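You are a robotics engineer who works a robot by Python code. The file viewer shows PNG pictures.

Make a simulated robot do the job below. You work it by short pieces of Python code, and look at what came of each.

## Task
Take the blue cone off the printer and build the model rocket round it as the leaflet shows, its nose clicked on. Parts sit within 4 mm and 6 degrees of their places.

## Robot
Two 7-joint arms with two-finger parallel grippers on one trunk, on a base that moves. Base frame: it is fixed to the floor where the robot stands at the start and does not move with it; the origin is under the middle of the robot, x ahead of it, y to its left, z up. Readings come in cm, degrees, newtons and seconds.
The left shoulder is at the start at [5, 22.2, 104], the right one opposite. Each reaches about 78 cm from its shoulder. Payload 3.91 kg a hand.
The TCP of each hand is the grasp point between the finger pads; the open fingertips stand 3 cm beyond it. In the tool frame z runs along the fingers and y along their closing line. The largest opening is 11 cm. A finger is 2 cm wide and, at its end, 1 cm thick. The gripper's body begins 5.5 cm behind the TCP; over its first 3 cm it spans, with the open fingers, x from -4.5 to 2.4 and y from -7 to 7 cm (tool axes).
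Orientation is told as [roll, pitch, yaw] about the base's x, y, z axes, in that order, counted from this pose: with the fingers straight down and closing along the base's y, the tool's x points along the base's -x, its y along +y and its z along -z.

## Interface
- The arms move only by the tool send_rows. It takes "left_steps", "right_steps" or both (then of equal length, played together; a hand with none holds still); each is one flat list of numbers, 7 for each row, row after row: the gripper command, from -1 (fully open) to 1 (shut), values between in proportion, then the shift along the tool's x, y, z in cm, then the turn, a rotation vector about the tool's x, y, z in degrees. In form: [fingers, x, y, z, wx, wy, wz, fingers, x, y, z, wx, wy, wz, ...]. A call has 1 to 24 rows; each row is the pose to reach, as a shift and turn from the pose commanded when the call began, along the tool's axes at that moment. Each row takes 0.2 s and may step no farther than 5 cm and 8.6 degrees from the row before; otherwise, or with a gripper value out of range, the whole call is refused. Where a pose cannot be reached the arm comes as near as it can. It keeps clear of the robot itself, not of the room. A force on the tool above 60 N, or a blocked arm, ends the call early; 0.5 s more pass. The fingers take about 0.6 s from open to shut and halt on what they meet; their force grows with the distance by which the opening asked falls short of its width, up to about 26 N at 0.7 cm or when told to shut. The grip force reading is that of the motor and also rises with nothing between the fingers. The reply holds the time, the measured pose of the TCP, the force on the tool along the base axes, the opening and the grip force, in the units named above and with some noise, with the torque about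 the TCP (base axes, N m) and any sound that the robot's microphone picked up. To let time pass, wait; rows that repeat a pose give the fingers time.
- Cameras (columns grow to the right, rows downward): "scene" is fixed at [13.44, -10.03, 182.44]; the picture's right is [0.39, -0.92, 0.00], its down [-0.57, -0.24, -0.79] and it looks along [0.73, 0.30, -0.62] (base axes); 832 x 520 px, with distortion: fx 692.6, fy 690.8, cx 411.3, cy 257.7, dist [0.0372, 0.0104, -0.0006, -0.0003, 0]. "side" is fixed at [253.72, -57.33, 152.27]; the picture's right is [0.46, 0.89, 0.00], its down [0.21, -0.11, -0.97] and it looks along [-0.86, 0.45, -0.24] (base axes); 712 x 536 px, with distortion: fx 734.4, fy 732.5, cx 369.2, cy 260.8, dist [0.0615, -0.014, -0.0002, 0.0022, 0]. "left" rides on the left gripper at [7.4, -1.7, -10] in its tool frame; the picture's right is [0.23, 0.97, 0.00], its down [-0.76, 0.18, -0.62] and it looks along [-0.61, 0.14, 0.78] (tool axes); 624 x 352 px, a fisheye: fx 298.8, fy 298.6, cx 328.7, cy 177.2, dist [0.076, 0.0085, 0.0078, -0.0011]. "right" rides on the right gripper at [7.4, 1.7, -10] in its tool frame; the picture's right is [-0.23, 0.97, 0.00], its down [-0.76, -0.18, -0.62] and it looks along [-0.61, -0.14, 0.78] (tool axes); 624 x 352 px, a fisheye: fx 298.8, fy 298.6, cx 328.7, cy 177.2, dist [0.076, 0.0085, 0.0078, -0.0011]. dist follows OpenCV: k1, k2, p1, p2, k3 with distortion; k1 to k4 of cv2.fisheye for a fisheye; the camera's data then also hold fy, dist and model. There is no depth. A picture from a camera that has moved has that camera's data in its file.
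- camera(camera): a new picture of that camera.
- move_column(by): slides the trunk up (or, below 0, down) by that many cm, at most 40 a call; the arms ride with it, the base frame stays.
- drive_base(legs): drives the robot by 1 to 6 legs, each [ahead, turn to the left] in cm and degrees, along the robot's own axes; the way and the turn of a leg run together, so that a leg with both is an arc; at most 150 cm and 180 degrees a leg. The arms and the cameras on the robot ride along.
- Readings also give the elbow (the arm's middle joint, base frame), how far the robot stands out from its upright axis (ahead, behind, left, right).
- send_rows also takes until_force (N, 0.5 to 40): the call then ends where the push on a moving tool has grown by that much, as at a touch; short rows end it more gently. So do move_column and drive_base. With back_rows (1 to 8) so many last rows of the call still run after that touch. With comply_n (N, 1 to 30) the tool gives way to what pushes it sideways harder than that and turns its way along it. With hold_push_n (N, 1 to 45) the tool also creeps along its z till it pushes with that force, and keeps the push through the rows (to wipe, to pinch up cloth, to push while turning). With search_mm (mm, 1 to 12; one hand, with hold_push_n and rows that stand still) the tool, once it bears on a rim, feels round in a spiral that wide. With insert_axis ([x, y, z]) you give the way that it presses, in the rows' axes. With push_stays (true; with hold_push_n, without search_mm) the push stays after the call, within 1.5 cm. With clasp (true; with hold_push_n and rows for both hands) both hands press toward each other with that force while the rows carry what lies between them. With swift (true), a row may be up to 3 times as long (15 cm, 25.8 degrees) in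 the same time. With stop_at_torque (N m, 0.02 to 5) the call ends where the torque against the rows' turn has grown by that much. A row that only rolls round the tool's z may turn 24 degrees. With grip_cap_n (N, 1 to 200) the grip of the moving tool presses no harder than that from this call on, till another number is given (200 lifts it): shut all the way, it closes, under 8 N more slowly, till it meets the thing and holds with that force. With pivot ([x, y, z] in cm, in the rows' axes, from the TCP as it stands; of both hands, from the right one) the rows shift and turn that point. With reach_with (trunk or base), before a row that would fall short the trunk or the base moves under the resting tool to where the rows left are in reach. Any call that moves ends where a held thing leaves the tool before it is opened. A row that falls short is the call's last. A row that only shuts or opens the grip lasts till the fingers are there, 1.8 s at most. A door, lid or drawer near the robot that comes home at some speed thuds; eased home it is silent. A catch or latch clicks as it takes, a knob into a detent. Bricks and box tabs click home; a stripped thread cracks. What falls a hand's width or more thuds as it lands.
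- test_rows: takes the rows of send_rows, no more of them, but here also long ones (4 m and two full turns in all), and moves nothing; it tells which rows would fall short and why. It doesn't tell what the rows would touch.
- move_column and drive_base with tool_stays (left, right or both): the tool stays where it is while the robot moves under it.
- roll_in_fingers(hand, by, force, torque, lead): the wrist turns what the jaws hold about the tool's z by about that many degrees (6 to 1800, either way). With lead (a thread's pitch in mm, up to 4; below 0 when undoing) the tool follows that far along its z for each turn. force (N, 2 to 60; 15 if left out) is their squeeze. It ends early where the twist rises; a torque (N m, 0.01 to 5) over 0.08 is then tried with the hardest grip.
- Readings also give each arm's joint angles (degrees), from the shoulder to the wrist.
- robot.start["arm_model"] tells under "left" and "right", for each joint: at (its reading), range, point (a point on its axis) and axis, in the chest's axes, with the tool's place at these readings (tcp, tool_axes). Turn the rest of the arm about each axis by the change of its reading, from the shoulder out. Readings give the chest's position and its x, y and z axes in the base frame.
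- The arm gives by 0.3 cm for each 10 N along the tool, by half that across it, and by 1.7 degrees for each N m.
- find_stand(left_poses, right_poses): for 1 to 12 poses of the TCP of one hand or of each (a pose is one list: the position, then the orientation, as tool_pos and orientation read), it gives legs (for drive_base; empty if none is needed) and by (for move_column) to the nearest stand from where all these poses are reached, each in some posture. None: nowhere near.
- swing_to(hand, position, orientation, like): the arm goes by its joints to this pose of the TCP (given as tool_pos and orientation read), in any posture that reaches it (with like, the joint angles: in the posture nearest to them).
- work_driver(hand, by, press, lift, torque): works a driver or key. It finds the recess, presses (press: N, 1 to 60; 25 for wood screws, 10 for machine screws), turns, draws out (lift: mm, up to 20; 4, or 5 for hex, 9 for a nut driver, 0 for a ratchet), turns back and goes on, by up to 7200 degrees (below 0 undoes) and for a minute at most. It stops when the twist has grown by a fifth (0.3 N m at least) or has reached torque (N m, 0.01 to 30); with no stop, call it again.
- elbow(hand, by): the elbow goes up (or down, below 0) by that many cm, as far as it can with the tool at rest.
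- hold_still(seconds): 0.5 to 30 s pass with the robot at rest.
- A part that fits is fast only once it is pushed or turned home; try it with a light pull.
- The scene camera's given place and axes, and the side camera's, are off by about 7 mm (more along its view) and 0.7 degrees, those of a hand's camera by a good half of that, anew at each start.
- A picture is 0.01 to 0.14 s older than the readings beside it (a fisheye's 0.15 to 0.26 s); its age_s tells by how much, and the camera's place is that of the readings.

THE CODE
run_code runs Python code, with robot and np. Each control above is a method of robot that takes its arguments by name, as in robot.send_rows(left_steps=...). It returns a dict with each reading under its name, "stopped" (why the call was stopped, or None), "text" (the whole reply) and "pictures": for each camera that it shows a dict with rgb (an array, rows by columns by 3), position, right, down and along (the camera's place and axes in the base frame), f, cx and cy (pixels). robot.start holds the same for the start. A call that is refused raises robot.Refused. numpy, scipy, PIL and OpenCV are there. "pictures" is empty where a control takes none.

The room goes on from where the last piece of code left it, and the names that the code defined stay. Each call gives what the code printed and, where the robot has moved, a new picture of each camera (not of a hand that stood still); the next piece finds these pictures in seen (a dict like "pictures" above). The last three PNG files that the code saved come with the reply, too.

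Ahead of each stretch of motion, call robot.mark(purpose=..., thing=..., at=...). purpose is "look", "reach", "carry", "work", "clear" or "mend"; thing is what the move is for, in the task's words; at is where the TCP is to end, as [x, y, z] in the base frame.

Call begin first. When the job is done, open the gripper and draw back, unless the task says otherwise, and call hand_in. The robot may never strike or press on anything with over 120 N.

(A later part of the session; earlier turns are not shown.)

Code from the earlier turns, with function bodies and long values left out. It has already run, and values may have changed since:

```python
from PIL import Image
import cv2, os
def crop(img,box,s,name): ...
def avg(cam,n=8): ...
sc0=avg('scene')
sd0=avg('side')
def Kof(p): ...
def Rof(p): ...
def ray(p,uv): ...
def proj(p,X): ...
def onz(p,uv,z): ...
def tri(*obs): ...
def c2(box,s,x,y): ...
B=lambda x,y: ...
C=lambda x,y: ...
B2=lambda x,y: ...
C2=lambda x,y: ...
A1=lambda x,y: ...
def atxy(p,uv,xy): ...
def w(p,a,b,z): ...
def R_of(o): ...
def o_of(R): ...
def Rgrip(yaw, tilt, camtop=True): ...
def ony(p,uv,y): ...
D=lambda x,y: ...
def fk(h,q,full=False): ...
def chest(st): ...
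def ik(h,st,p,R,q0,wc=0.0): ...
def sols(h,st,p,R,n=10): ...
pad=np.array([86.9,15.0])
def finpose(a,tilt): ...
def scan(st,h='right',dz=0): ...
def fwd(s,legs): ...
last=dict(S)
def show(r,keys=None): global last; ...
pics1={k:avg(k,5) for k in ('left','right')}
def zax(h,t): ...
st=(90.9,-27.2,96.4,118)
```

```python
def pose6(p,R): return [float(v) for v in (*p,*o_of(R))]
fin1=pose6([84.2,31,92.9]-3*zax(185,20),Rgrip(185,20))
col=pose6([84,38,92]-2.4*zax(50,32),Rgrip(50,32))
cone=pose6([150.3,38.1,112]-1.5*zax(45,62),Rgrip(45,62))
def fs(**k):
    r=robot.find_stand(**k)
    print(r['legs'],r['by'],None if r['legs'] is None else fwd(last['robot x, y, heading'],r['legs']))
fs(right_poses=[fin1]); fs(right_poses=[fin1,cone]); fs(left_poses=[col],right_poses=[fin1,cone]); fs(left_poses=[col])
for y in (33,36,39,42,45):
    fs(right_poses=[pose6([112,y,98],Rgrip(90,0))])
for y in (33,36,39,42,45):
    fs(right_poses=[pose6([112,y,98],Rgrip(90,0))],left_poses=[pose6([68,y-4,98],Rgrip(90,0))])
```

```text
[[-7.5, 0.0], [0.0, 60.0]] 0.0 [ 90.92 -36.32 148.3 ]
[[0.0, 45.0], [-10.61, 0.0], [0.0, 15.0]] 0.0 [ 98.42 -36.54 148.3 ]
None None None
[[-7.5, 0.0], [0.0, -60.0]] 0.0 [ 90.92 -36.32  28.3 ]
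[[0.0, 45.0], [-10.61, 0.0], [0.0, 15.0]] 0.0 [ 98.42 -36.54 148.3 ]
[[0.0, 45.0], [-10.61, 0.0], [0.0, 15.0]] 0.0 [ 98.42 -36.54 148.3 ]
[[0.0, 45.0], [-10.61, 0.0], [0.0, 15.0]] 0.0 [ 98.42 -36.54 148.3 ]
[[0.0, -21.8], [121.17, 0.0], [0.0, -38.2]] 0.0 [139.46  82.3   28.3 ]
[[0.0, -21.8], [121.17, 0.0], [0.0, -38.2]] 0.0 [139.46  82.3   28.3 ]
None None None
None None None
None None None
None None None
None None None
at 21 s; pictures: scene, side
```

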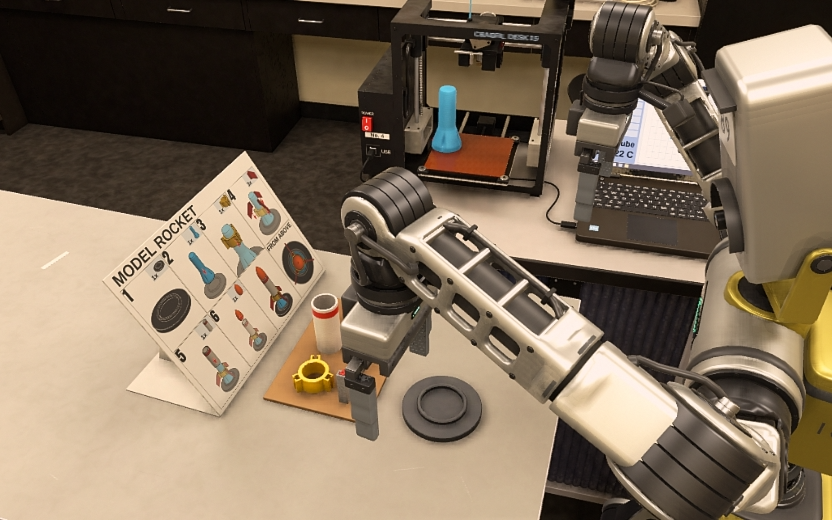

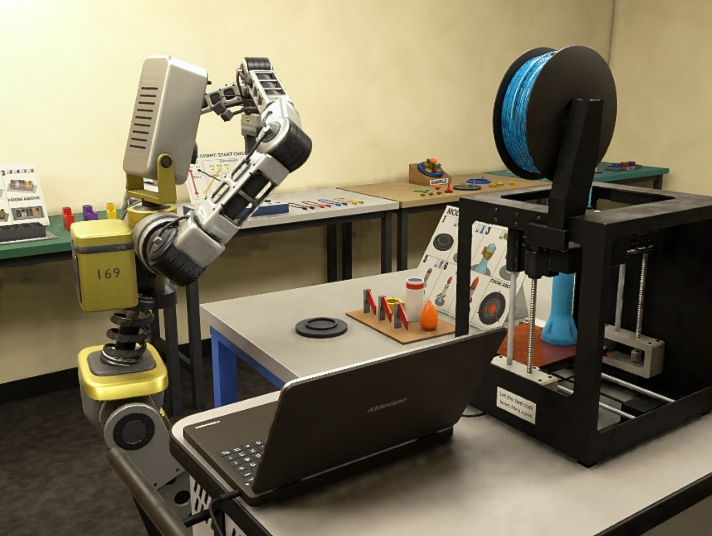

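```python
def evalst(st):
    print(st)
    for k,(h,p,R) in {'cone':('right',[150.3,38.1,112]-1.5*zax(45,62),Rgrip(45,62)),
      'conepad120':('right',[*pad,99.5]-1.5*zax(120,62),Rgrip(120,62)),
      'conepad160':('right',[*pad,99.5]-1.5*zax(160,62),Rgrip(160,62)),
      'fin1':('right',[84.2,31,92.9]-3*zax(185,20),Rgrip(185,20)),
      'collar':('right',[84,38,92]-2.4*zax(104,32),Rgrip(104,32)),
      'collarpad':('right',[*pad,98]-2.4*zax(100,32),Rgrip(100,32)),
      'tube':('right',[92.5,39.6,98.5]-1.5*zax(140,45),Rgrip(140,45)),
      'nose':('right',[101.3,38.7,92.5]-1.5*zax(140,45),Rgrip(140,45))}.items():
        s=sols(h,st,p,R,8); print('  ',k,[(round(m),q.round().astype(int).tolist(),el.round().astype(int).tolist()) for m,q,el in s[:2]])
    print(scan(st))
print(list(range(-145,160,15)))
for st in [(98.2,-36.5,148,118),(96,-36.3,135,118),(94,-36,125,118),(90.9,-28.9,103,118),(90.9,-28.9,115,118)]: evalst(st)
```

```text
[-145, -130, -115, -100, -85, -70, -55, -40, -25, -10, 5, 20, 35, 50, 65, 80, 95, 110, 125, 140, 155]
(98.2, -36.5, 148, 118)
   cone [(44, [111, 63, 79, 65, 120, 35, -49], [111, 14, 123]), (30, [85, 65, 83, 65, -50, -45, 142], [111, 14, 117])]
   conepad120 []
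   conepad160 [(8, [-13, 15, 47, 136, 61, -80, 154], [115, -10, 90]), (8, [-6, 129, -50, 136, -66, -39, -14], [116, 7, 135])]
   fin1 [(44, [69, 77, -72, 75, -80, 71, -43], [114, 14, 116]), (30, [36, 68, -22, 75, 82, -85, 137], [113, 13, 109])]
   collar [(53, [81, 73, -94, 82, 60, -60, -116], [112, 14, 116]), (45, [87, 73, -101, 82, -119, 59, 65], [112, 14, 117])]
   collarpad [(7, [-25, 116, 12, 137, -117, 73, 115], [113, 11, 129]), (7, [53, 81, -56, 137, -127, 98, 99], [116, 13, 115])]
   tube [(49, [43, 98, -60, 86, -77, 29, -7], [122, 10, 121]), (48, [37, 99, -55, 86, -76, 28, -8], [122, 10, 121])]
   nose [(42, [79, 105, -104, 84, -58, 24, -34], [126, 7, 119]), (38, [8, 109, -58, 84, 18, 16, -92], [121, 9, 126])]
[8, 18, 19, 12, 6, 3, 2, 4, 8, 14, 22, 30, 38, 35, 28, 23, 21, 19, 18, 17, 9]
(96, -36.3, 135, 118)
   cone [(37, [106, 47, 88, 65, -66, -31, 135], [112, 12, 123]), (32, [66, 113, -75, 65, -132, 48, 65], [134, -3, 122])]
   conepad120 [(1, [59, 77, -82, 143, 5, -80, -87], [123, 9, 114]), (1, [-48, 127, 15, 143, 8, -76, -50], [114, 10, 129])]
   conepad160 [(12, [-23, 127, -22, 132, -61, -32, -17], [119, 6, 133]), (12, [80, 98, -102, 132, -143, 15, 44], [131, 3, 118])]
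   fin1 [(45, [85, 58, -91, 65, -76, 70, -46], [113, 12, 116]), (40, [76, 57, -75, 65, -84, 75, -46], [113, 12, 114])]
   collar [(46, [70, 53, -72, 72, 53, -67, -126], [111, 12, 112]), (40, [74, 54, -80, 72, -124, 65, 56], [111, 12, 113])]
   collarpad [(14, [101, 64, -107, 130, 58, -88, -77], [116, 12, 120]), (14, [85, 65, -88, 130, 55, -94, -82], [117, 12, 117])]
   tube [(56, [83, 78, -91, 79, -85, 37, -7], [123, 9, 117]), (50, [29, 59, -7, 79, -114, 63, -12], [120, 7, 105])]
   nose [(61, [27, 86, -43, 78, -71, 30, -27], [127, 6, 115]), (56, [71, 87, -91, 78, -65, 27, -29], [127, 6, 117])]
[13, 22, 23, 19, 13, 9, 8, 10, 14, 20, 28, 36, 38, 32, 28, 25, 22, 20, 18, 13, 4]
(94, -36, 125, 118)
   cone [(39, [123, 41, 108, 60, 83, 13, -41], [116, 8, 129]), (35, [2, 112, -38, 60, 65, -35, -102], [132, -2, 128])]
   conepad120 [(5, [12, 43, -25, 139, 2, -80, -130], [122, -3, 97]), (5, [35, 61, -53, 139, 5, -78, -106], [124, 4, 106])]
   conepad160 [(17, [8, 10, 21, 127, 52, -88, 149], [111, -11, 89]), (17, [-38, 112, 8, 127, -37, -13, -51], [127, 4, 126])]
   fin1 [(27, [67, 37, -48, 54, -106, 88, -51], [110, 9, 110]), (26, [66, 36, -44, 54, 71, -89, 128], [109, 9, 109])]
   collar [(7, [100, -16, 128, 63, 78, 34, -27], [87, 1, 122]), (3, [60, -14, 46, 63, -41, -72, 169], [90, -1, 105])]
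   collarpad [(20, [94, 54, -98, 124, -123, 88, 98], [117, 10, 119]), (10, [-54, 137, 44, 124, 67, -67, -71], [114, 8, 130])]
   tube [(69, [69, 62, -68, 71, -93, 46, -11], [122, 8, 113]), (69, [69, 62, -67, 71, -93, 46, -11], [121, 8, 113])]
   nose [(49, [80, 72, -98, 72, -64, 30, -32], [126, 5, 116]), (47, [81, 72, -100, 72, -63, 30, -32], [126, 6, 116])]
[17, 25, 26, 24, 18, 14, 13, 15, 19, 26, 33, 42, 36, 32, 28, 25, 22, 19, 17, 7, -1]
(90.9, -28.9, 103, 118)
   cone [(54, [95, 75, -90, 65, 38, -57, -118], [137, -3, 119]), (53, [94, 75, -88, 65, 37, -57, -119], [137, -3, 119])]
   conepad120 [(8, [36, 33, -59, 136, 1, -82, -125], [122, 0, 98]), (8, [68, 41, -90, 136, 6, -80, -97], [124, 6, 109])]
   conepad160 [(18, [12, 7, -6, 126, 50, -84, 152], [113, -10, 90]), (18, [24, 40, -31, 126, -121, 55, -6], [127, -4, 97])]
   fin1 [(40, [86, 17, -93, 51, 105, -72, 129], [111, 11, 116]), (40, [83, 17, -85, 51, -81, 75, -50], [111, 11, 115])]
   collar [(16, [64, 9, -55, 60, -148, 75, 39], [108, 8, 106])]
   collarpad [(23, [107, 24, -110, 121, 64, -77, -75], [116, 10, 125]), (23, [90, 28, -94, 121, -124, 91, 98], [117, 10, 118])]
   tube [(61, [78, 38, -78, 70, -95, 46, -8], [122, 8, 113]), (52, [87, 38, -95, 70, -84, 38, -8], [122, 9, 117])]
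   nose [(23, [92, 47, -116, 72, 123, -25, 149], [127, 7, 118]), (19, [46, -4, 30, 72, 15, -89, 121], [105, 3, 98])]
[18, 26, 30, 28, 21, 17, 16, 17, 21, 27, 35, 41, 37, 33, 30, 26, 22, 19, 17, 6, -1]
(90.9, -28.9, 115, 118)
   cone [(48, [40, 99, -43, 73, 44, -52, -113], [136, -4, 122]), (36, [-30, 82, 48, 73, 31, -61, -128], [136, -3, 115])]
   conepad120 []
   conepad160 [(8, [4, 3, 12, 136, 50, -91, 148], [109, -11, 88]), (8, [3, 7, 11, 136, 51, -89, 150], [111, -10, 89])]
   fin1 [(44, [83, 40, -87, 71, -82, 71, -41], [115, 14, 115]), (38, [76, 39, -74, 71, -90, 77, -40], [114, 14, 113])]
   collar [(36, [76, 35, -82, 78, -128, 69, 59], [112, 14, 112]), (32, [55, 26, -45, 78, 30, -83, -137], [110, 11, 103])]
   collarpad [(12, [83, 42, -87, 132, 54, -99, -79], [116, 14, 115]), (12, [90, 42, -94, 132, 56, -95, -76], [116, 14, 118])]
   tube [(38, [41, 37, -15, 85, -126, 74, -14], [118, 8, 101]), (30, [39, 28, -4, 85, -134, 81, -20], [114, 7, 99])]
   nose [(54, [27, 52, -15, 85, -110, 60, -22], [125, 4, 102]), (19, [101, -4, 127, 85, -59, -71, 60], [96, 11, 123])]
[10, 18, 25, 17, 11, 7, 5, 7, 10, 16, 23, 32, 38, 34, 31, 28, 25, 23, 21, 17, 8]
at 21 s; pictures: none, as the robot has not moved
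```

```python
robot.mark(purpose='mend',thing='stand at the table',at=[81,-10,134])
show(robot.drive_base(legs=[[-7.8,36.0]]))
```

```text
t: 23.4
left_tool_pos: [41.81, -24.48, 130.49]
left_orientation: [0.0, 0.1, 123.9]
left_wrist_force: [-0.6, -0.9, -0.5]
left_torque: [0.03, 0.02, -0.02]
left_opening: 10.99
left_grip_force: 0.1
left_joint angles: [-14.5, 136.3, 34.7, 78.2, 133.2, -108.3, 16.1]
left_elbow: [51.52, -49.44, 139.18]
right_tool_pos: [79.78, -11.74, 133.85]
right_orientation: [0.2, -0.1, 123.7]
right_wrist_force: [1.1, 0.2, -1.0]
right_torque: [-0.05, 0.0, 0.0]
right_opening: 11.0
right_grip_force: 0.1
right_joint angles: [136.0, 15.0, -74.9, 84.6, -43.5, 115.1, -93.1]
right_elbow: [102.56, -0.06, 139.32]
trunk travel left (down, up): [-42.2, 6.1]
robot x, y, heading: [92.67, -36.18, 124.1]
stands out: [42.9, 29.3, 49.1, 34.6]
chest position: [92.93, -36.4, 117.91]
chest axes: [[-0.5558, 0.8313, 0.0002], [-0.8313, -0.5558, -0.0001], [0.0, -0.0002, 1.0]]
stops so far: 2
at 23 s; pictures: scene, right, left, side
```

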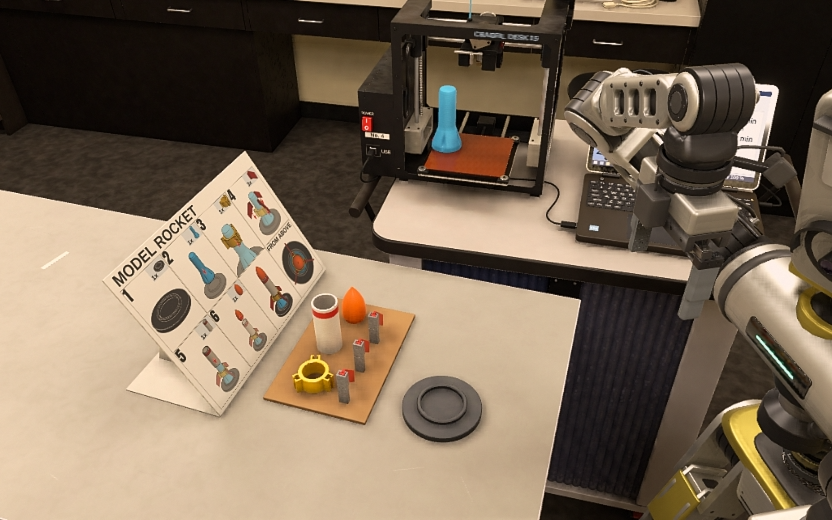

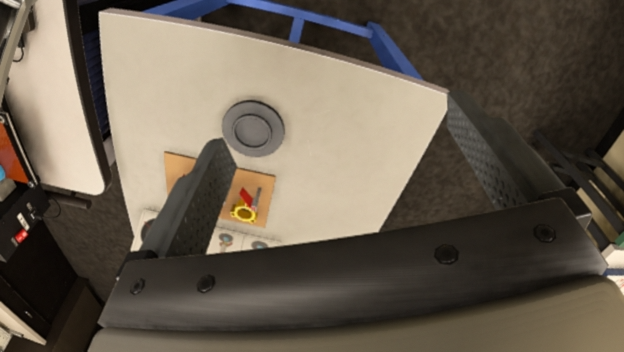

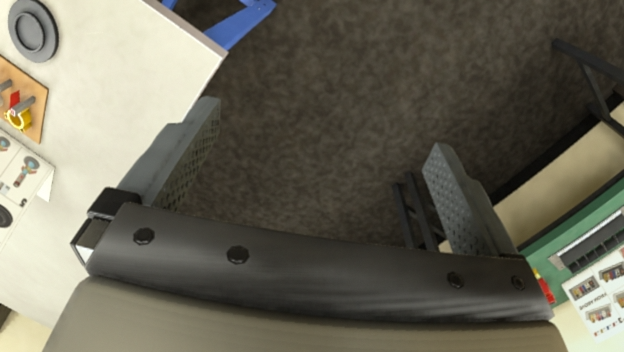

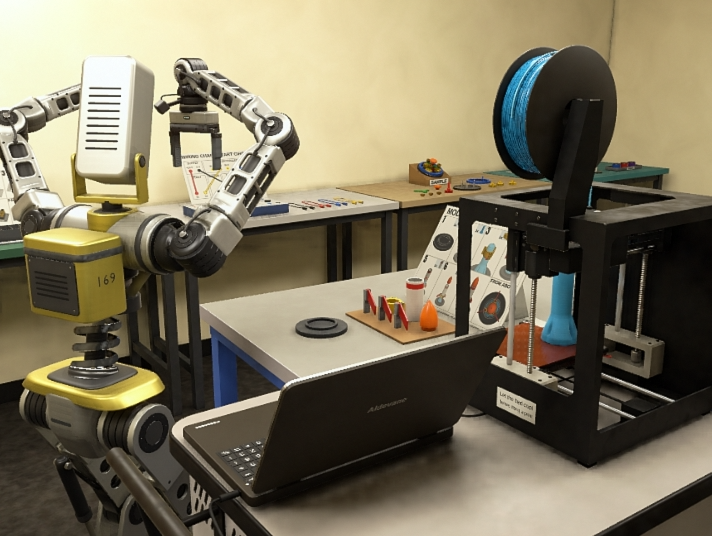

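```python
def avg(cam,n=8):
    L=[];Ps=[];Rs=[]
    for i in range(n):
        r=robot.camera(camera=cam); p=r['pictures'][cam]
        L.append(p['rgb'].astype(float)); Ps.append(p['position']); Rs.append(Rof(p))
    p=dict(p); p['rgb']=np.clip(np.mean(L,0)+.5,0,255).astype(np.uint8); p['position']=np.mean(Ps,0); M=np.mean(Rs,0)
    p['right'],p['down'],p['along']=M; p['sd']=np.std(Ps,0); p['keys']=list(r.keys())
    return p
pics2={k:avg(k,6) for k in ('right','left','scene','side')}
print(pics2['right']['sd'],pics2['right']['keys'],pics2['right']['position'])
def over(p,curves,box,s,name,pts=()):
    im=cv2.resize(p['rgb'][box[1]:box[3],box[0]:box[2]],None,fx=s,fy=s,interpolation=cv2.INTER_CUBIC).copy()
    for c in curves:
        uv=(proj(p,c)+0.5-box[:2])*s-0.5
        for u in uv:
            if np.all(np.abs(u)<1e4): cv2.circle(im,(int(round(u[0])),int(round(u[1]))),1,(0,255,0),-1)
    for c in pts:
        u=((proj(p,c)+0.5-box[:2])*s-0.5)[0]; cv2.drawMarker(im,(int(round(u[0])),int(round(u[1]))),(255,0,255),cv2.MARKER_CROSS,14,1)
    if name: Image.fromarray(im).save(name)
    return im
def circ(c,r,n=60):
    a=np.linspace(0,2*np.pi,n,endpoint=False); return np.c_[c[0]+r*np.cos(a),c[1]+r*np.sin(a),np.full(n,c[2])]
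pc=[circ((*pad,90.1),6.75),circ((*pad,90.7),4.2),circ((*pad,90.7),3.67)]
def tile(views,curves,centre,half,out=450,pts=()):
    ims=[]
    for p in views:
        u=proj(p,centre)[0]; h=int(half*p['f']/np.linalg.norm(np.array(centre)-p['position']))+1
        q=dict(p); q['rgb']=cv2.copyMakeBorder(p['rgb'],300,300,300,300,cv2.BORDER_CONSTANT); q['cx']+=300;q['cy']+=300
        b=np.array([u[0]-h,u[1]-h,u[0]+h,u[1]+h]).astype(int)+300
        ims.append(cv2.resize(over(q,curves,b,out/(2*h),None,pts),(out,out)))
    while len(ims)%3 and len(ims)>3: ims.append(ims[0]*0)
    return np.vstack([np.hstack(ims[i:i+3]) for i in range(0,len(ims),3)])
Image.fromarray(tile([sc0,sd0,pics1['right'],pics2['right'],pics1['left'],pics2['left']],pc,(*pad,90),9)).save('a.png')
```

```text
[0. 0. 0.] ['stopped', 'text', 'taken', 'pictures'] [ 82.59 -18.8  143.82]
at 23 s; pictures: a.png
```

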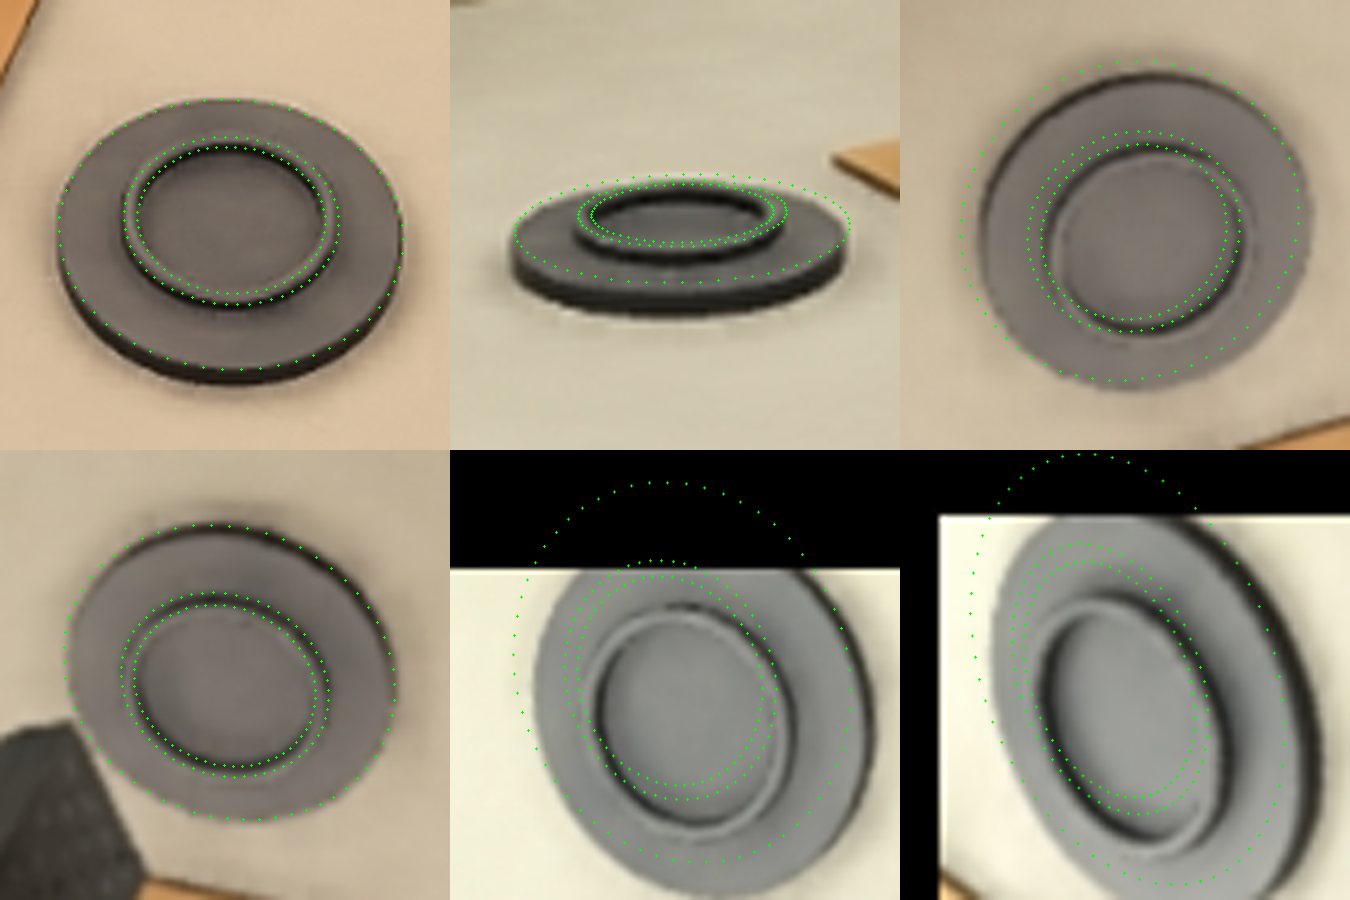

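```python
def onplane(p,uv,p0,n):
    o,d=ray(p,uv); return o+d*((np.array(p0)-o)@n)/(d@n)
nf=np.array([34.27,6.7,0]);nf/=np.linalg.norm(nf)
for k,uv in {'inner TL':B2(308,180),'inner L':B2(318,520),'inner TR':B2(1062,222),'bar under':B2(660,198),'inner BL':B2(325,860)}.items(): print(k,onplane(sc0,uv,[149.4,14.3,0],nf))
def stand():
    a=np.array(last['chest axes']); c=last['chest position']
    return (c[0],c[1],last['robot x, y, heading'][2],c[2])
st=stand(); print(st)
q0=np.array(last['right_joint angles'])
c,Rc=chest(st); T,A=fk('right',q0); print(Rc@T+c,o_of(Rc@A))
hc,tc=45,62
gc=np.array([150.3,38.1,112.]); Rc_=Rgrip(hc,tc)
hd=np.array([np.cos(np.radians(hc)),np.sin(np.radians(hc)),0])
pre=gc-1.5*zax(hc,tc)-12*hd+[0,0,1.5]
for q_ in ([70,95,-75,80,-130,60,70],[100,90,-110,80,-130,60,70],[40,90,-40,80,-130,60,70]):
    q,e,m,el=ik('right',st,pre,Rc_,np.array(q_,float),0.3); print(pre,e,m,q.round(),el.round())
    q2,e,m,el=ik('right',st,gc-1.5*zax(hc,tc),Rc_,q,0.3); print('   grasp',e,m,q2.round(),el.round())
for s_ in sols('right',st,pre,Rc_,30): print(round(s_[0]),s_[1].round(),s_[2].round())
```

```text
inner TL [143.13  46.38 130.36]
inner L [143.19  46.08 115.27]
inner TR [149.01  16.29 130.88]
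bar under [145.93  32.05 130.7 ]
inner BL [143.23  45.88  97.99]
(92.93, -36.4, 124.1, 117.91)
[ 79.62 -11.92 133.85] [  0.01  -0.09 124.03]
[140.88  28.68 114.2 ] 0.001887550813461919 27.150899609499703 [  52.  115.  -60.   96. -137.   63.   82.] [136. -11. 126.]
   grasp 0.0037909425323025664 31.26036647741705 [  32.   98.  -36.   55. -133.   48.   60.] [133.  -3. 121.]
[140.88  28.68 114.2 ] 0.0021653149291459744 21.668855002040345 [  75.  111.  -71.   96. -142.   70.   74.] [137. -11. 121.]
   grasp 0.002386699865811243 25.248625812731945 [  65.   94.  -60.   55. -139.   51.   56.] [133.  -3. 119.]
[140.88  28.68 114.2 ] 0.002056552191126267 27.693699973045867 [  39.  119.  -54.   96. -133.   58.   88.] [135. -11. 129.]
   grasp 0.0029298408405863084 41.94307503130911 [   8.  105.  -29.   55. -121.   41.   68.] [132.  -3. 125.]
40 [120.  17.  99.  96. -54. -25. 105.] [104.   6. 132.]
39 [ 94.  16.  83.  96. -52. -47. 131.] [101.   9. 120.]
39 [ 94.  16.  83.  96. -52. -47. 131.] [101.   9. 120.]
38 [  98.  109.  -85.   96.   33.  -75. -113.] [137. -10. 117.]
37 [  83.  110.  -76.   96.   36.  -72. -109.] [137. -11. 119.]
37 [ 118.  110.  -98.   96.   28.  -78. -120.] [136. -10. 114.]
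35 [ 127.  110. -104.   96.   26.  -80. -123.] [136.  -9. 112.]
34 [ 88.  17.  79.  96. 130.  51. -44.] [102.   9. 117.]
31 [ -27.   66.   62.   96.   18.  -84. -133.] [134.  -7. 108.]
31 [ -22.   65.   60.   96.   16.  -84. -135.] [133.  -7. 107.]
31 [ -21.   65.   59.   96.   15.  -84. -135.] [133.  -7. 107.]
29 [  -7.   61.   54.   96.    9.  -86. -143.] [131.  -5. 105.]
27 [143.  23. 113.  96.  -9. -11.  37.] [110.   1. 139.]
26 [  59.  114.  -62.   96. -138.   66.   80.] [136. -11. 124.]
23 [ 27. 124. -52.  96.  50. -52. -85.] [133. -10. 132.]
23 [   2.   57.   52.   96.    4.  -87. -149.] [129.  -4. 103.]
22 [ 25. 125. -51.  96.  51. -51. -84.] [133. -10. 133.]
21 [  76.  111.  -72.   96. -143.   70.   73.] [137. -11. 121.]
21 [ 61.  26.  63.  96. 143.  71. -21.] [108.   8. 106.]
17 [  15.  130.  -51.   96. -127.   45.  102.] [130.  -9. 135.]
17 [  95.  110.  -83.   96. -147.   74.   67.] [137. -10. 117.]
17 [  14.  130.  -51.   96. -127.   44.  103.] [130.  -9. 136.]
17 [ 14. 130. -51.  96.  53. -44. -77.] [130.  -9. 136.]
17 [ 14. 130. -51.  96.  53. -44. -77.] [130.  -9. 136.]
16 [ 12. 131. -51.  96.  54. -42. -75.] [129.  -9. 136.]
14 [ 50.  31.  58.  96. 150.  77. -11.] [112.   6. 103.]
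8 [ -46.   69.   72.   96. -156.   81.   55.] [135.  -9. 111.]
at 23 s; pictures: none, as the robot has not moved
```

```python
def world(q,h='right'):
    c,Rc=chest(stand()); T,A,pts=fk(h,q,True); return Rc@T+c,Rc@A,pts@Rc.T+c
qpre,e,m,el=ik('right',st,pre,Rc_,np.array([62,113,-64,96,-138,66,80.]),0.0)
for s_ in np.linspace(0,1,11):
    T,A,pts=world(q0+(qpre-q0)*s_); print(round(s_,1),T.round(),A[:,2],'cam',(T+A@[7.4,1.7,-10]).round(),'el',pts[3].round())
# carry path
from scipy.interpolate import PchipInterpolator
wp=np.array([[150.3,38.1,113.5,45],[141,29,114,50],[128,22,114,100],[105,17,112,160],[89,15,106,178],[86.9,15,100.5,180]])
f=PchipInterpolator(np.arange(len(wp)),wp); q=ik('right',st,gc-1.5*zax(hc,tc),Rc_,qpre,0.3)[0]
for u in np.arange(0,5.01,.25):
    w_=f(u); q,e,m,el=ik('right',st,w_[:3]-1.5*zax(w_[3],tc),Rgrip(w_[3],tc),q,0.2); print(w_.round(),round(e,2),round(m),q.round(),el.round())
```

```text
0.0 [ 80. -12. 134.] [-0.  0. -1.] cam [ 82. -19. 144.] el [102.  -0. 139.]
0.1 [ 79.  -4. 133.] [-0.18 -0.05 -0.98] cam [ 80. -11. 143.] el [105.   4. 136.]
0.2 [ 80.   4. 130.] [-0.32 -0.03 -0.95] cam [ 79.  -2. 142.] el [109.   7. 132.]
0.3 [ 82.  12. 127.] [-0.4   0.04 -0.91] cam [ 80.   9. 139.] el [113.   8. 128.]
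0.4 [ 87.  20. 123.] [-0.42  0.16 -0.89] cam [ 84.  19. 135.] el [118.   8. 124.]
0.5 [ 94.  26. 118.] [-0.36  0.3  -0.88] cam [ 92.  27. 130.] el [122.   7. 121.]
0.6 [102.  31. 114.] [-0.22  0.44 -0.87] cam [102.  32. 126.] el [126.   4. 119.]
0.7 [112.  33. 110.] [-0.03  0.54 -0.84] cam [112.  34. 123.] el [130.   1. 118.]
0.8 [123.  33. 109.] [ 0.2   0.6  -0.77] cam [123.  32. 122.] el [133.  -3. 119.]
0.9 [133.  31. 110.] [ 0.43  0.63 -0.65] cam [132.  29. 123.] el [135.  -7. 121.]
1.0 [141.  29. 114.] [ 0.62  0.62 -0.47] cam [138.  24. 125.] el [136. -11. 124.]
[150.  38. 114.  45.] 0.0 28 [  43.   95.  -39.   55. -136.   52.   55.] [133.  -3. 120.]
[148.  36. 114.  45.] 0.0 34 [  37.  106.  -47.   68. -130.   50.   69.] [134.  -6. 124.]
[146.  33. 114.  46.] 0.0 33 [  34.  114.  -51.   80. -129.   49.   78.] [134.  -8. 128.]
[144.  31. 114.  48.] 0.0 27 [  35.  120.  -54.   90. -130.   50.   84.] [134. -10. 130.]
[141.  29. 114.  50.] 0.0 24 [  39.  123.  -56.   99. -132.   52.   87.] [135. -12. 130.]
[138.  27. 114.  57.] 0.0 21 [  48.  126.  -61.  108. -134.   51.   84.] [136. -15. 129.]
[135.  25. 114.  69.] 0.0 17 [  63.  130.  -69.  114. -131.   44.   70.] [137. -19. 127.]
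[132.  24. 114.  85.] 0.0 13 [  76.  134.  -75.  117. -116.   37.   43.] [138. -22. 123.]
[128.  22. 114. 100.] 0.0 13 [ 92. 134. -79. 118. -97.  41.  13.] [138. -23. 118.]
[123.  21. 114. 116.] 0.0 14 [104. 133. -83. 119. -82.  48.  -8.] [138. -22. 114.]
[117.  19. 113. 133.] 0.0 18 [110. 129. -87. 118. -70.  54. -24.] [138. -19. 112.]
[110.  18. 113. 149.] 0.0 25 [111. 122. -92. 118. -60.  56. -35.] [138. -16. 113.]
[105.  17. 112. 160.] 0.0 26 [109. 115. -95. 118. -55.  53. -41.] [137. -13. 114.]
[100.  16. 111. 167.] 0.0 25 [105. 108. -96. 119. -52.  48. -43.] [136.  -9. 116.]
[ 95.  16. 109. 172.] 0.0 25 [100. 100. -96. 119. -50.  42. -46.] [135.  -6. 117.]
[ 91.  15. 108. 176.] 0.0 26 [ 94.  93. -96. 118. -50.  37. -48.] [133.  -3. 118.]
[ 89.  15. 106. 178.] 0.0 28 [ 89.  88. -94. 116. -49.  34. -51.] [132.  -1. 118.]
[ 88.  15. 105. 179.] 0.0 29 [ 85.  86. -92. 115. -48.  33. -53.] [131.  -0. 118.]
[ 87.  15. 103. 179.] 0.0 30 [ 81.  85. -91. 114. -47.  31. -56.] [130.   1. 117.]
[ 87.  15. 102. 180.] 0.0 31 [ 78.  83. -90. 113. -46.  30. -58.] [130.   1. 117.]
[ 87.  15. 100. 180.] 0.0 31 [ 74.  83. -88. 113. -45.  28. -61.] [130.   1. 116.]
at 23 s; pictures: none, as the robot has not moved
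```

```python
robot.mark(purpose='reach',thing='blue cone',at=[float(v) for v in gc-1.5*zax(hc,tc)])
r=robot.swing_to(hand='right',position=[float(v) for v in pre],orientation=[float(v) for v in o_of(Rc_)],like=[float(v) for v in qpre]); show(r)
cmd=[pre.copy(),Rc_.copy()]; print(pre,o_of(Rc_))
```

```text
t: 27.5
left_tool_pos: [41.81, -24.49, 130.45]
left_orientation: [0.0, 0.1, 123.9]
left_wrist_force: [0.3, -0.3, 0.6]
left_torque: [-0.01, -0.01, -0.01]
left_opening: 10.99
left_grip_force: 0.0
left_joint angles: [-14.6, 135.8, 35.0, 78.9, 132.8, -108.1, 16.5]
left_elbow: [50.94, -49.45, 139.02]
right_tool_pos: [140.78, 28.78, 114.11]
right_orientation: [0.2, 61.8, -134.7]
right_wrist_force: [0.0, -0.9, 0.8]
right_torque: [0.02, -0.02, 0.0]
right_opening: 11.0
right_grip_force: 0.0
right_joint angles: [60.7, 112.9, -63.6, 96.0, -139.2, 66.3, 79.0]
right_elbow: [136.84, -11.06, 123.85]
trunk travel left (down, up): [-42.2, 6.1]
robot x, y, heading: [92.67, -36.19, 124.1]
stands out: [42.9, 29.3, 49.3, 80.2]
chest position: [93.03, -36.29, 118.29]
chest axes: [[-0.5561, 0.8311, 0.0001], [-0.8311, -0.5561, -0.0001], [-0.0001, -0.0001, 1.0]]
stops so far: 2
[140.88  28.68 114.2 ] [   0.   62. -135.]
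at 27 s; pictures: scene, right, side
```

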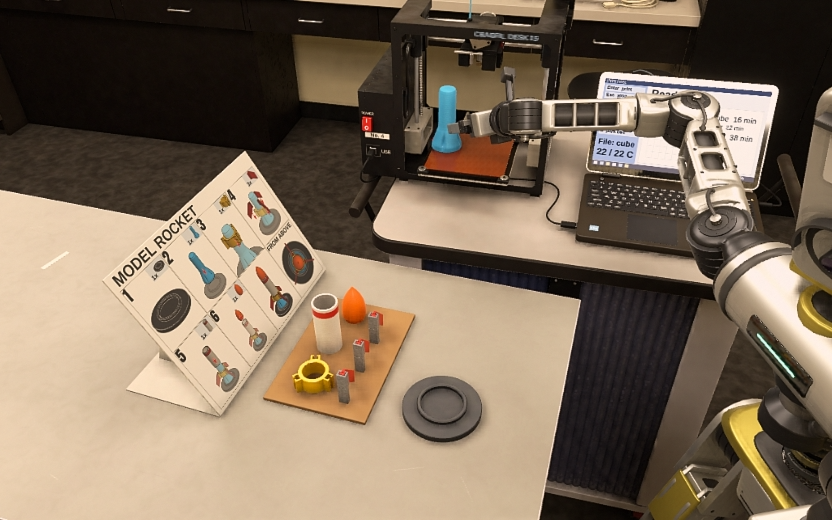

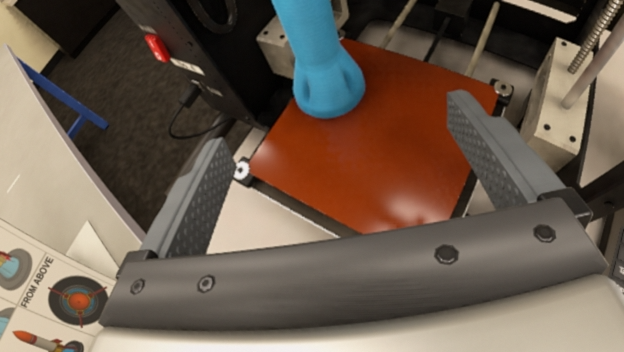

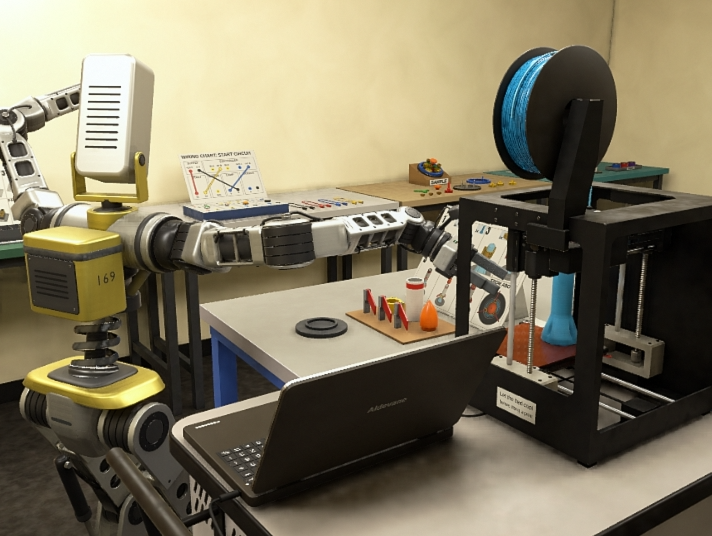

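```python
def reading(): return np.array(last['right_tool_pos']),R_of(last['right_orientation'])
def snap(n=6):
    p=avg('right',n); p['T'],p['A']=reading(); p['cmd']=(cmd[0].copy(),cmd[1].copy()); p['open']=last['right_opening']; return p
h1=snap(); V={'h1':h1}
print(h1['A'].T@(h1['position']-h1['T']), (Rof(h1)@h1['A']).round(4).tolist())
def line(a,b,n=15): return np.linspace(a,b,n)
def fingers(p,op=None):
    op=p['open'] if op is None else op; out=[]
    for s in (-1,1):
        c=[[1,s*op/2,-5.5],[1,s*op/2,3],[-1,s*op/2,3],[-1,s*op/2,-5.5]]
        for i in range(3): out.append(line(c[i],c[i+1])@p['A'].T+p['T'])
    return out
def conem(x,y,z): return [circ((x,y,z),3.55),circ((x,y,z+5),1.95),circ((x,y,z+10),1.95),circ((x,y,z+14.9),1.95)]
over(h1,fingers(h1)+conem(150.3,38.1,102.3),np.array([130,0,580,300]),3.3,'a.png')
crop(h1['rgb'],(260,0,390,130),8,'b.png')
crop(h1['rgb'],(0,220,130,352),8,'c.png')
```

```text
[ 7.36  1.76 -9.93] [[-0.227, 0.9739, 0.0008], [-0.7625, -0.1772, -0.6223], [-0.6059, -0.1418, 0.7828]]
at 27 s; pictures: a.png, b.png, c.png
```

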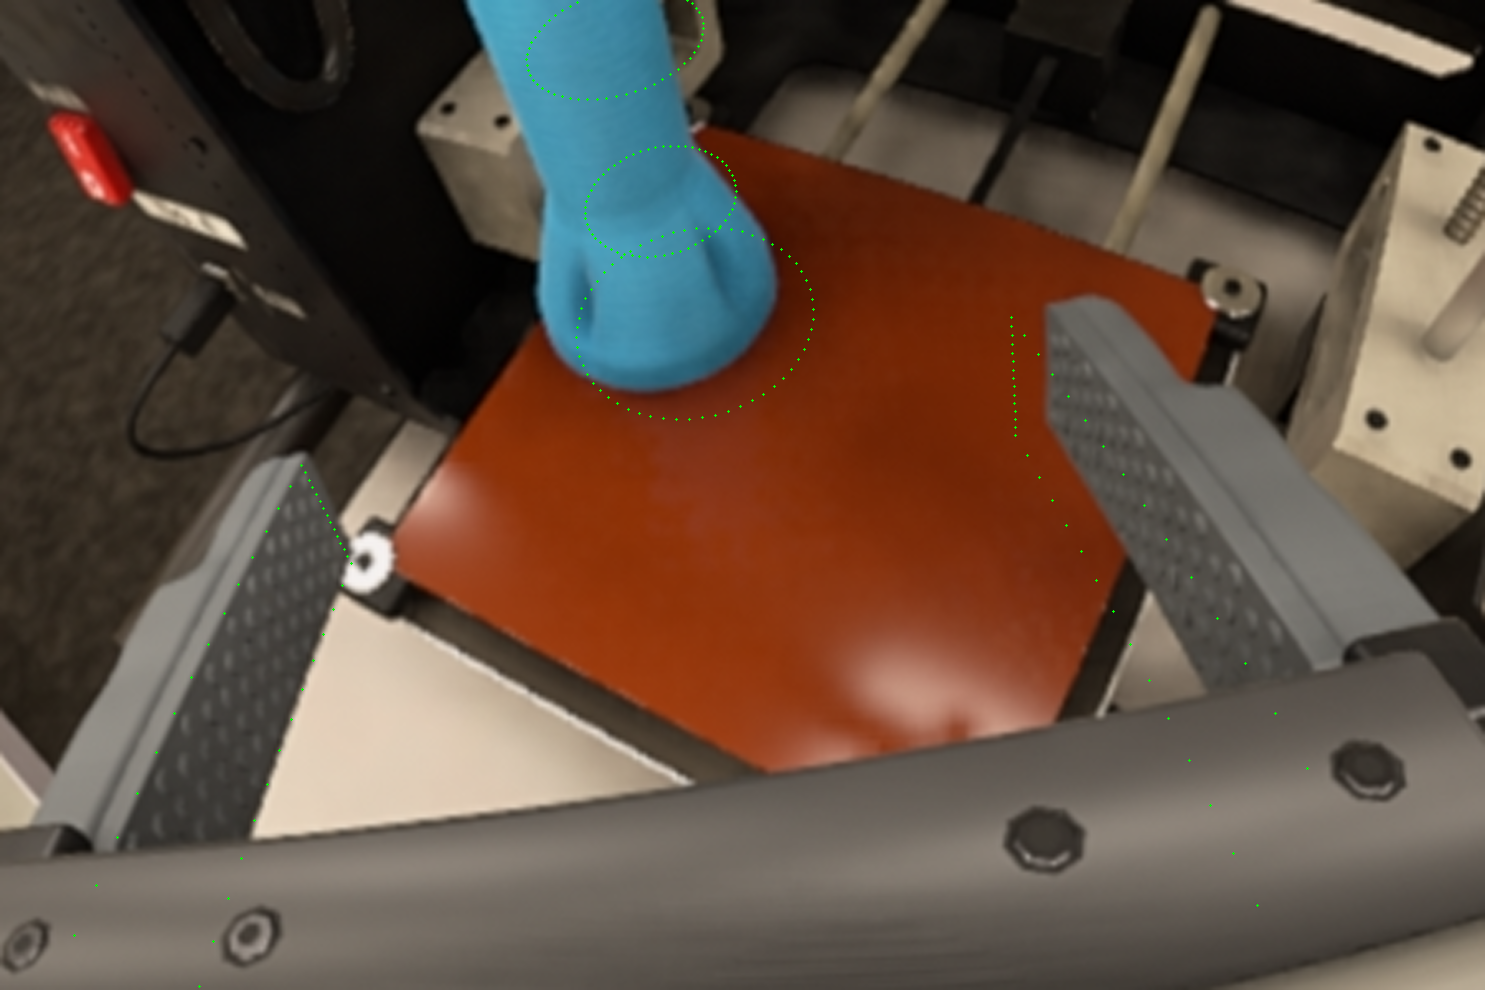

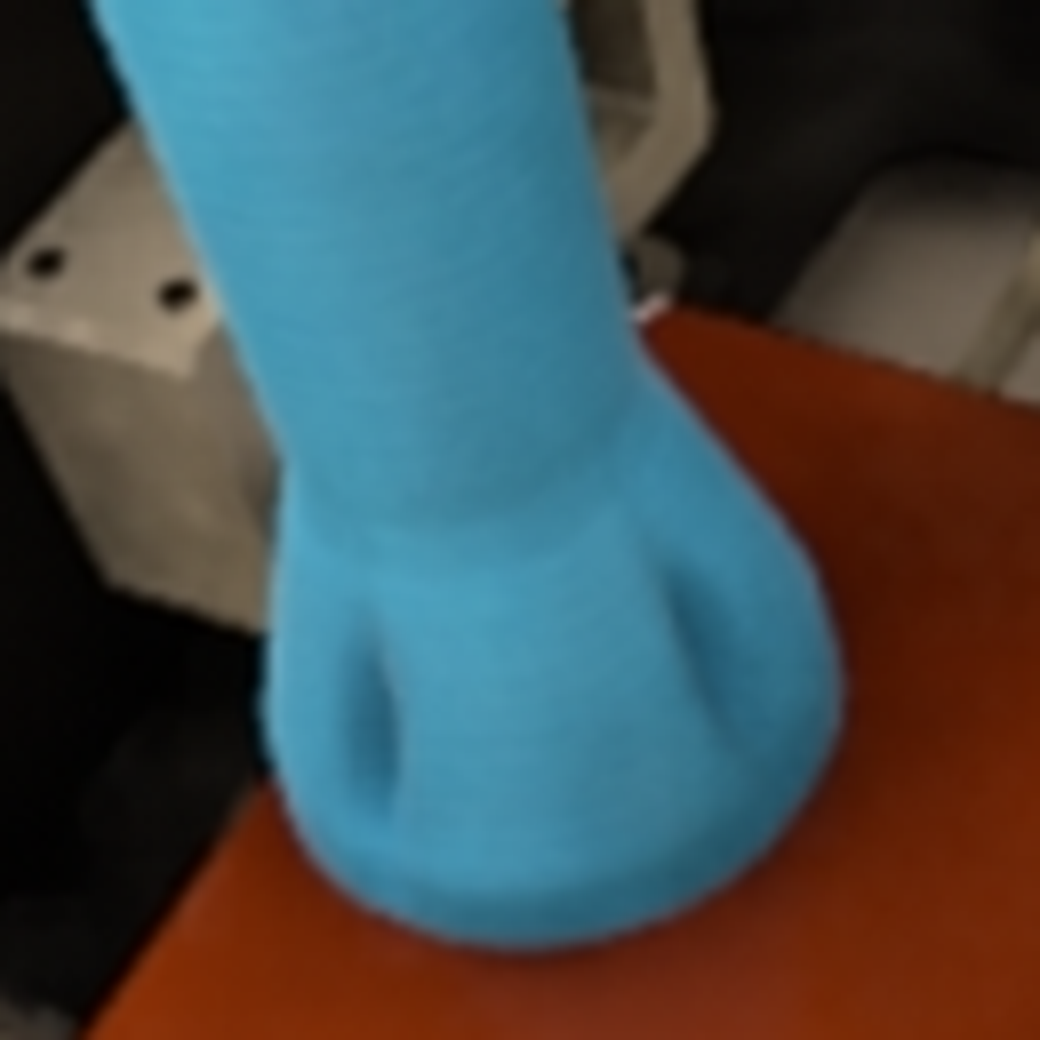

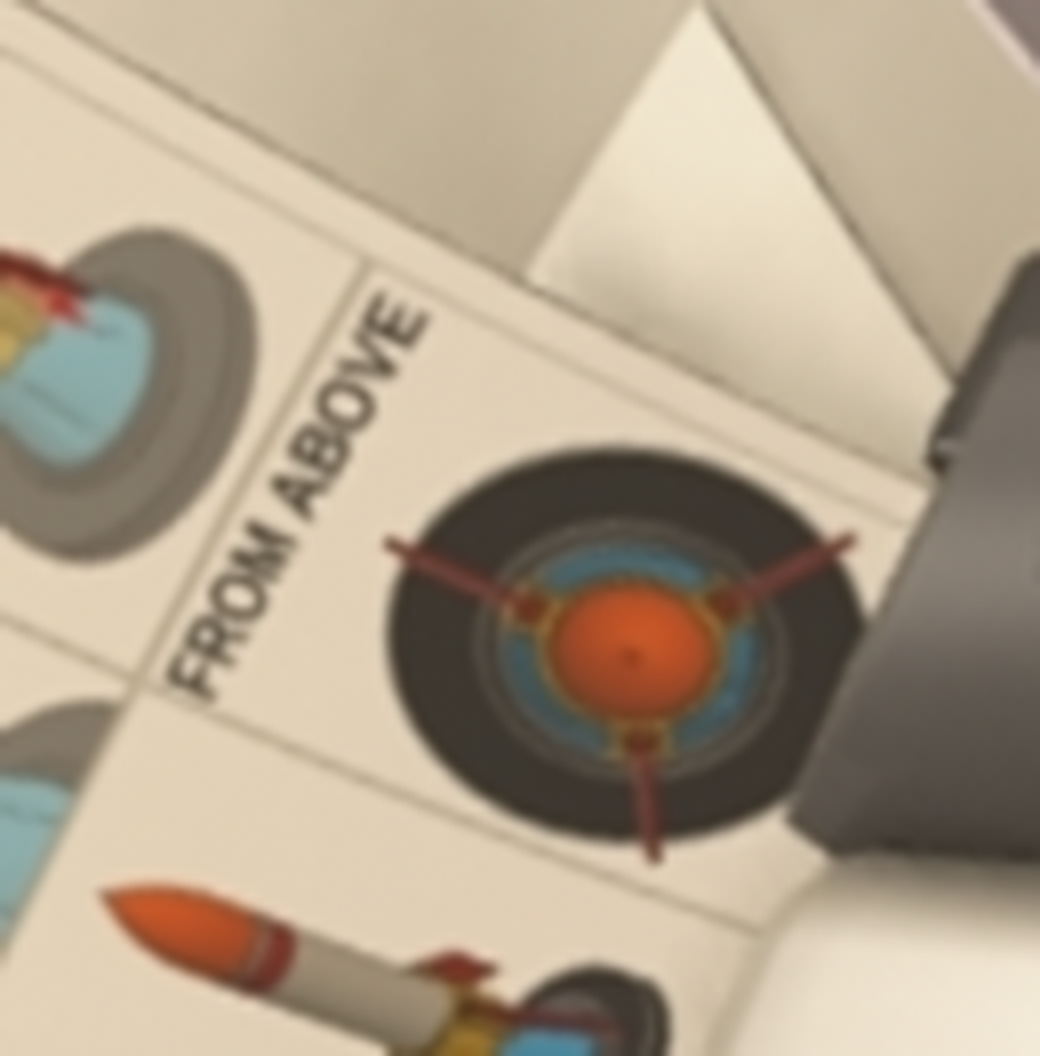

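```python
def gridcrop(img,box,s,name,step=10,gain=1.0):
    im=cv2.resize(np.clip(img[box[1]:box[3],box[0]:box[2]]*gain,0,255).astype(np.uint8),None,fx=s,fy=s,interpolation=cv2.INTER_CUBIC).copy()
    for x in range(-(-box[0]//step)*step,box[2],step):
        X=int((x+.5-box[0])*s); cv2.line(im,(X,0),(X,10),(255,255,0),1); cv2.putText(im,str(x),(X-12,22),0,.4,(255,255,0),1)
        for y in range(-(-box[1]//step)*step,box[3],step): cv2.circle(im,(X,int((y+.5-box[1])*s)),1,(255,255,0),-1)
    for y in range(-(-box[1]//step)*step,box[3],step):
        Y=int((y+.5-box[1])*s); cv2.putText(im,str(y),(0,Y+4),0,.4,(255,255,0),1)
    if name: Image.fromarray(im).save(name)
    return im
g=pics1['right']['rgb']
gridcrop(h1['rgb'],(115,125,255,300),7,'a.png',gain=1.4)
gridcrop(h1['rgb'],(425,80,575,270),7,'b.png',gain=1.4)
```

```text
at 27 s; pictures: a.png, b.png
```

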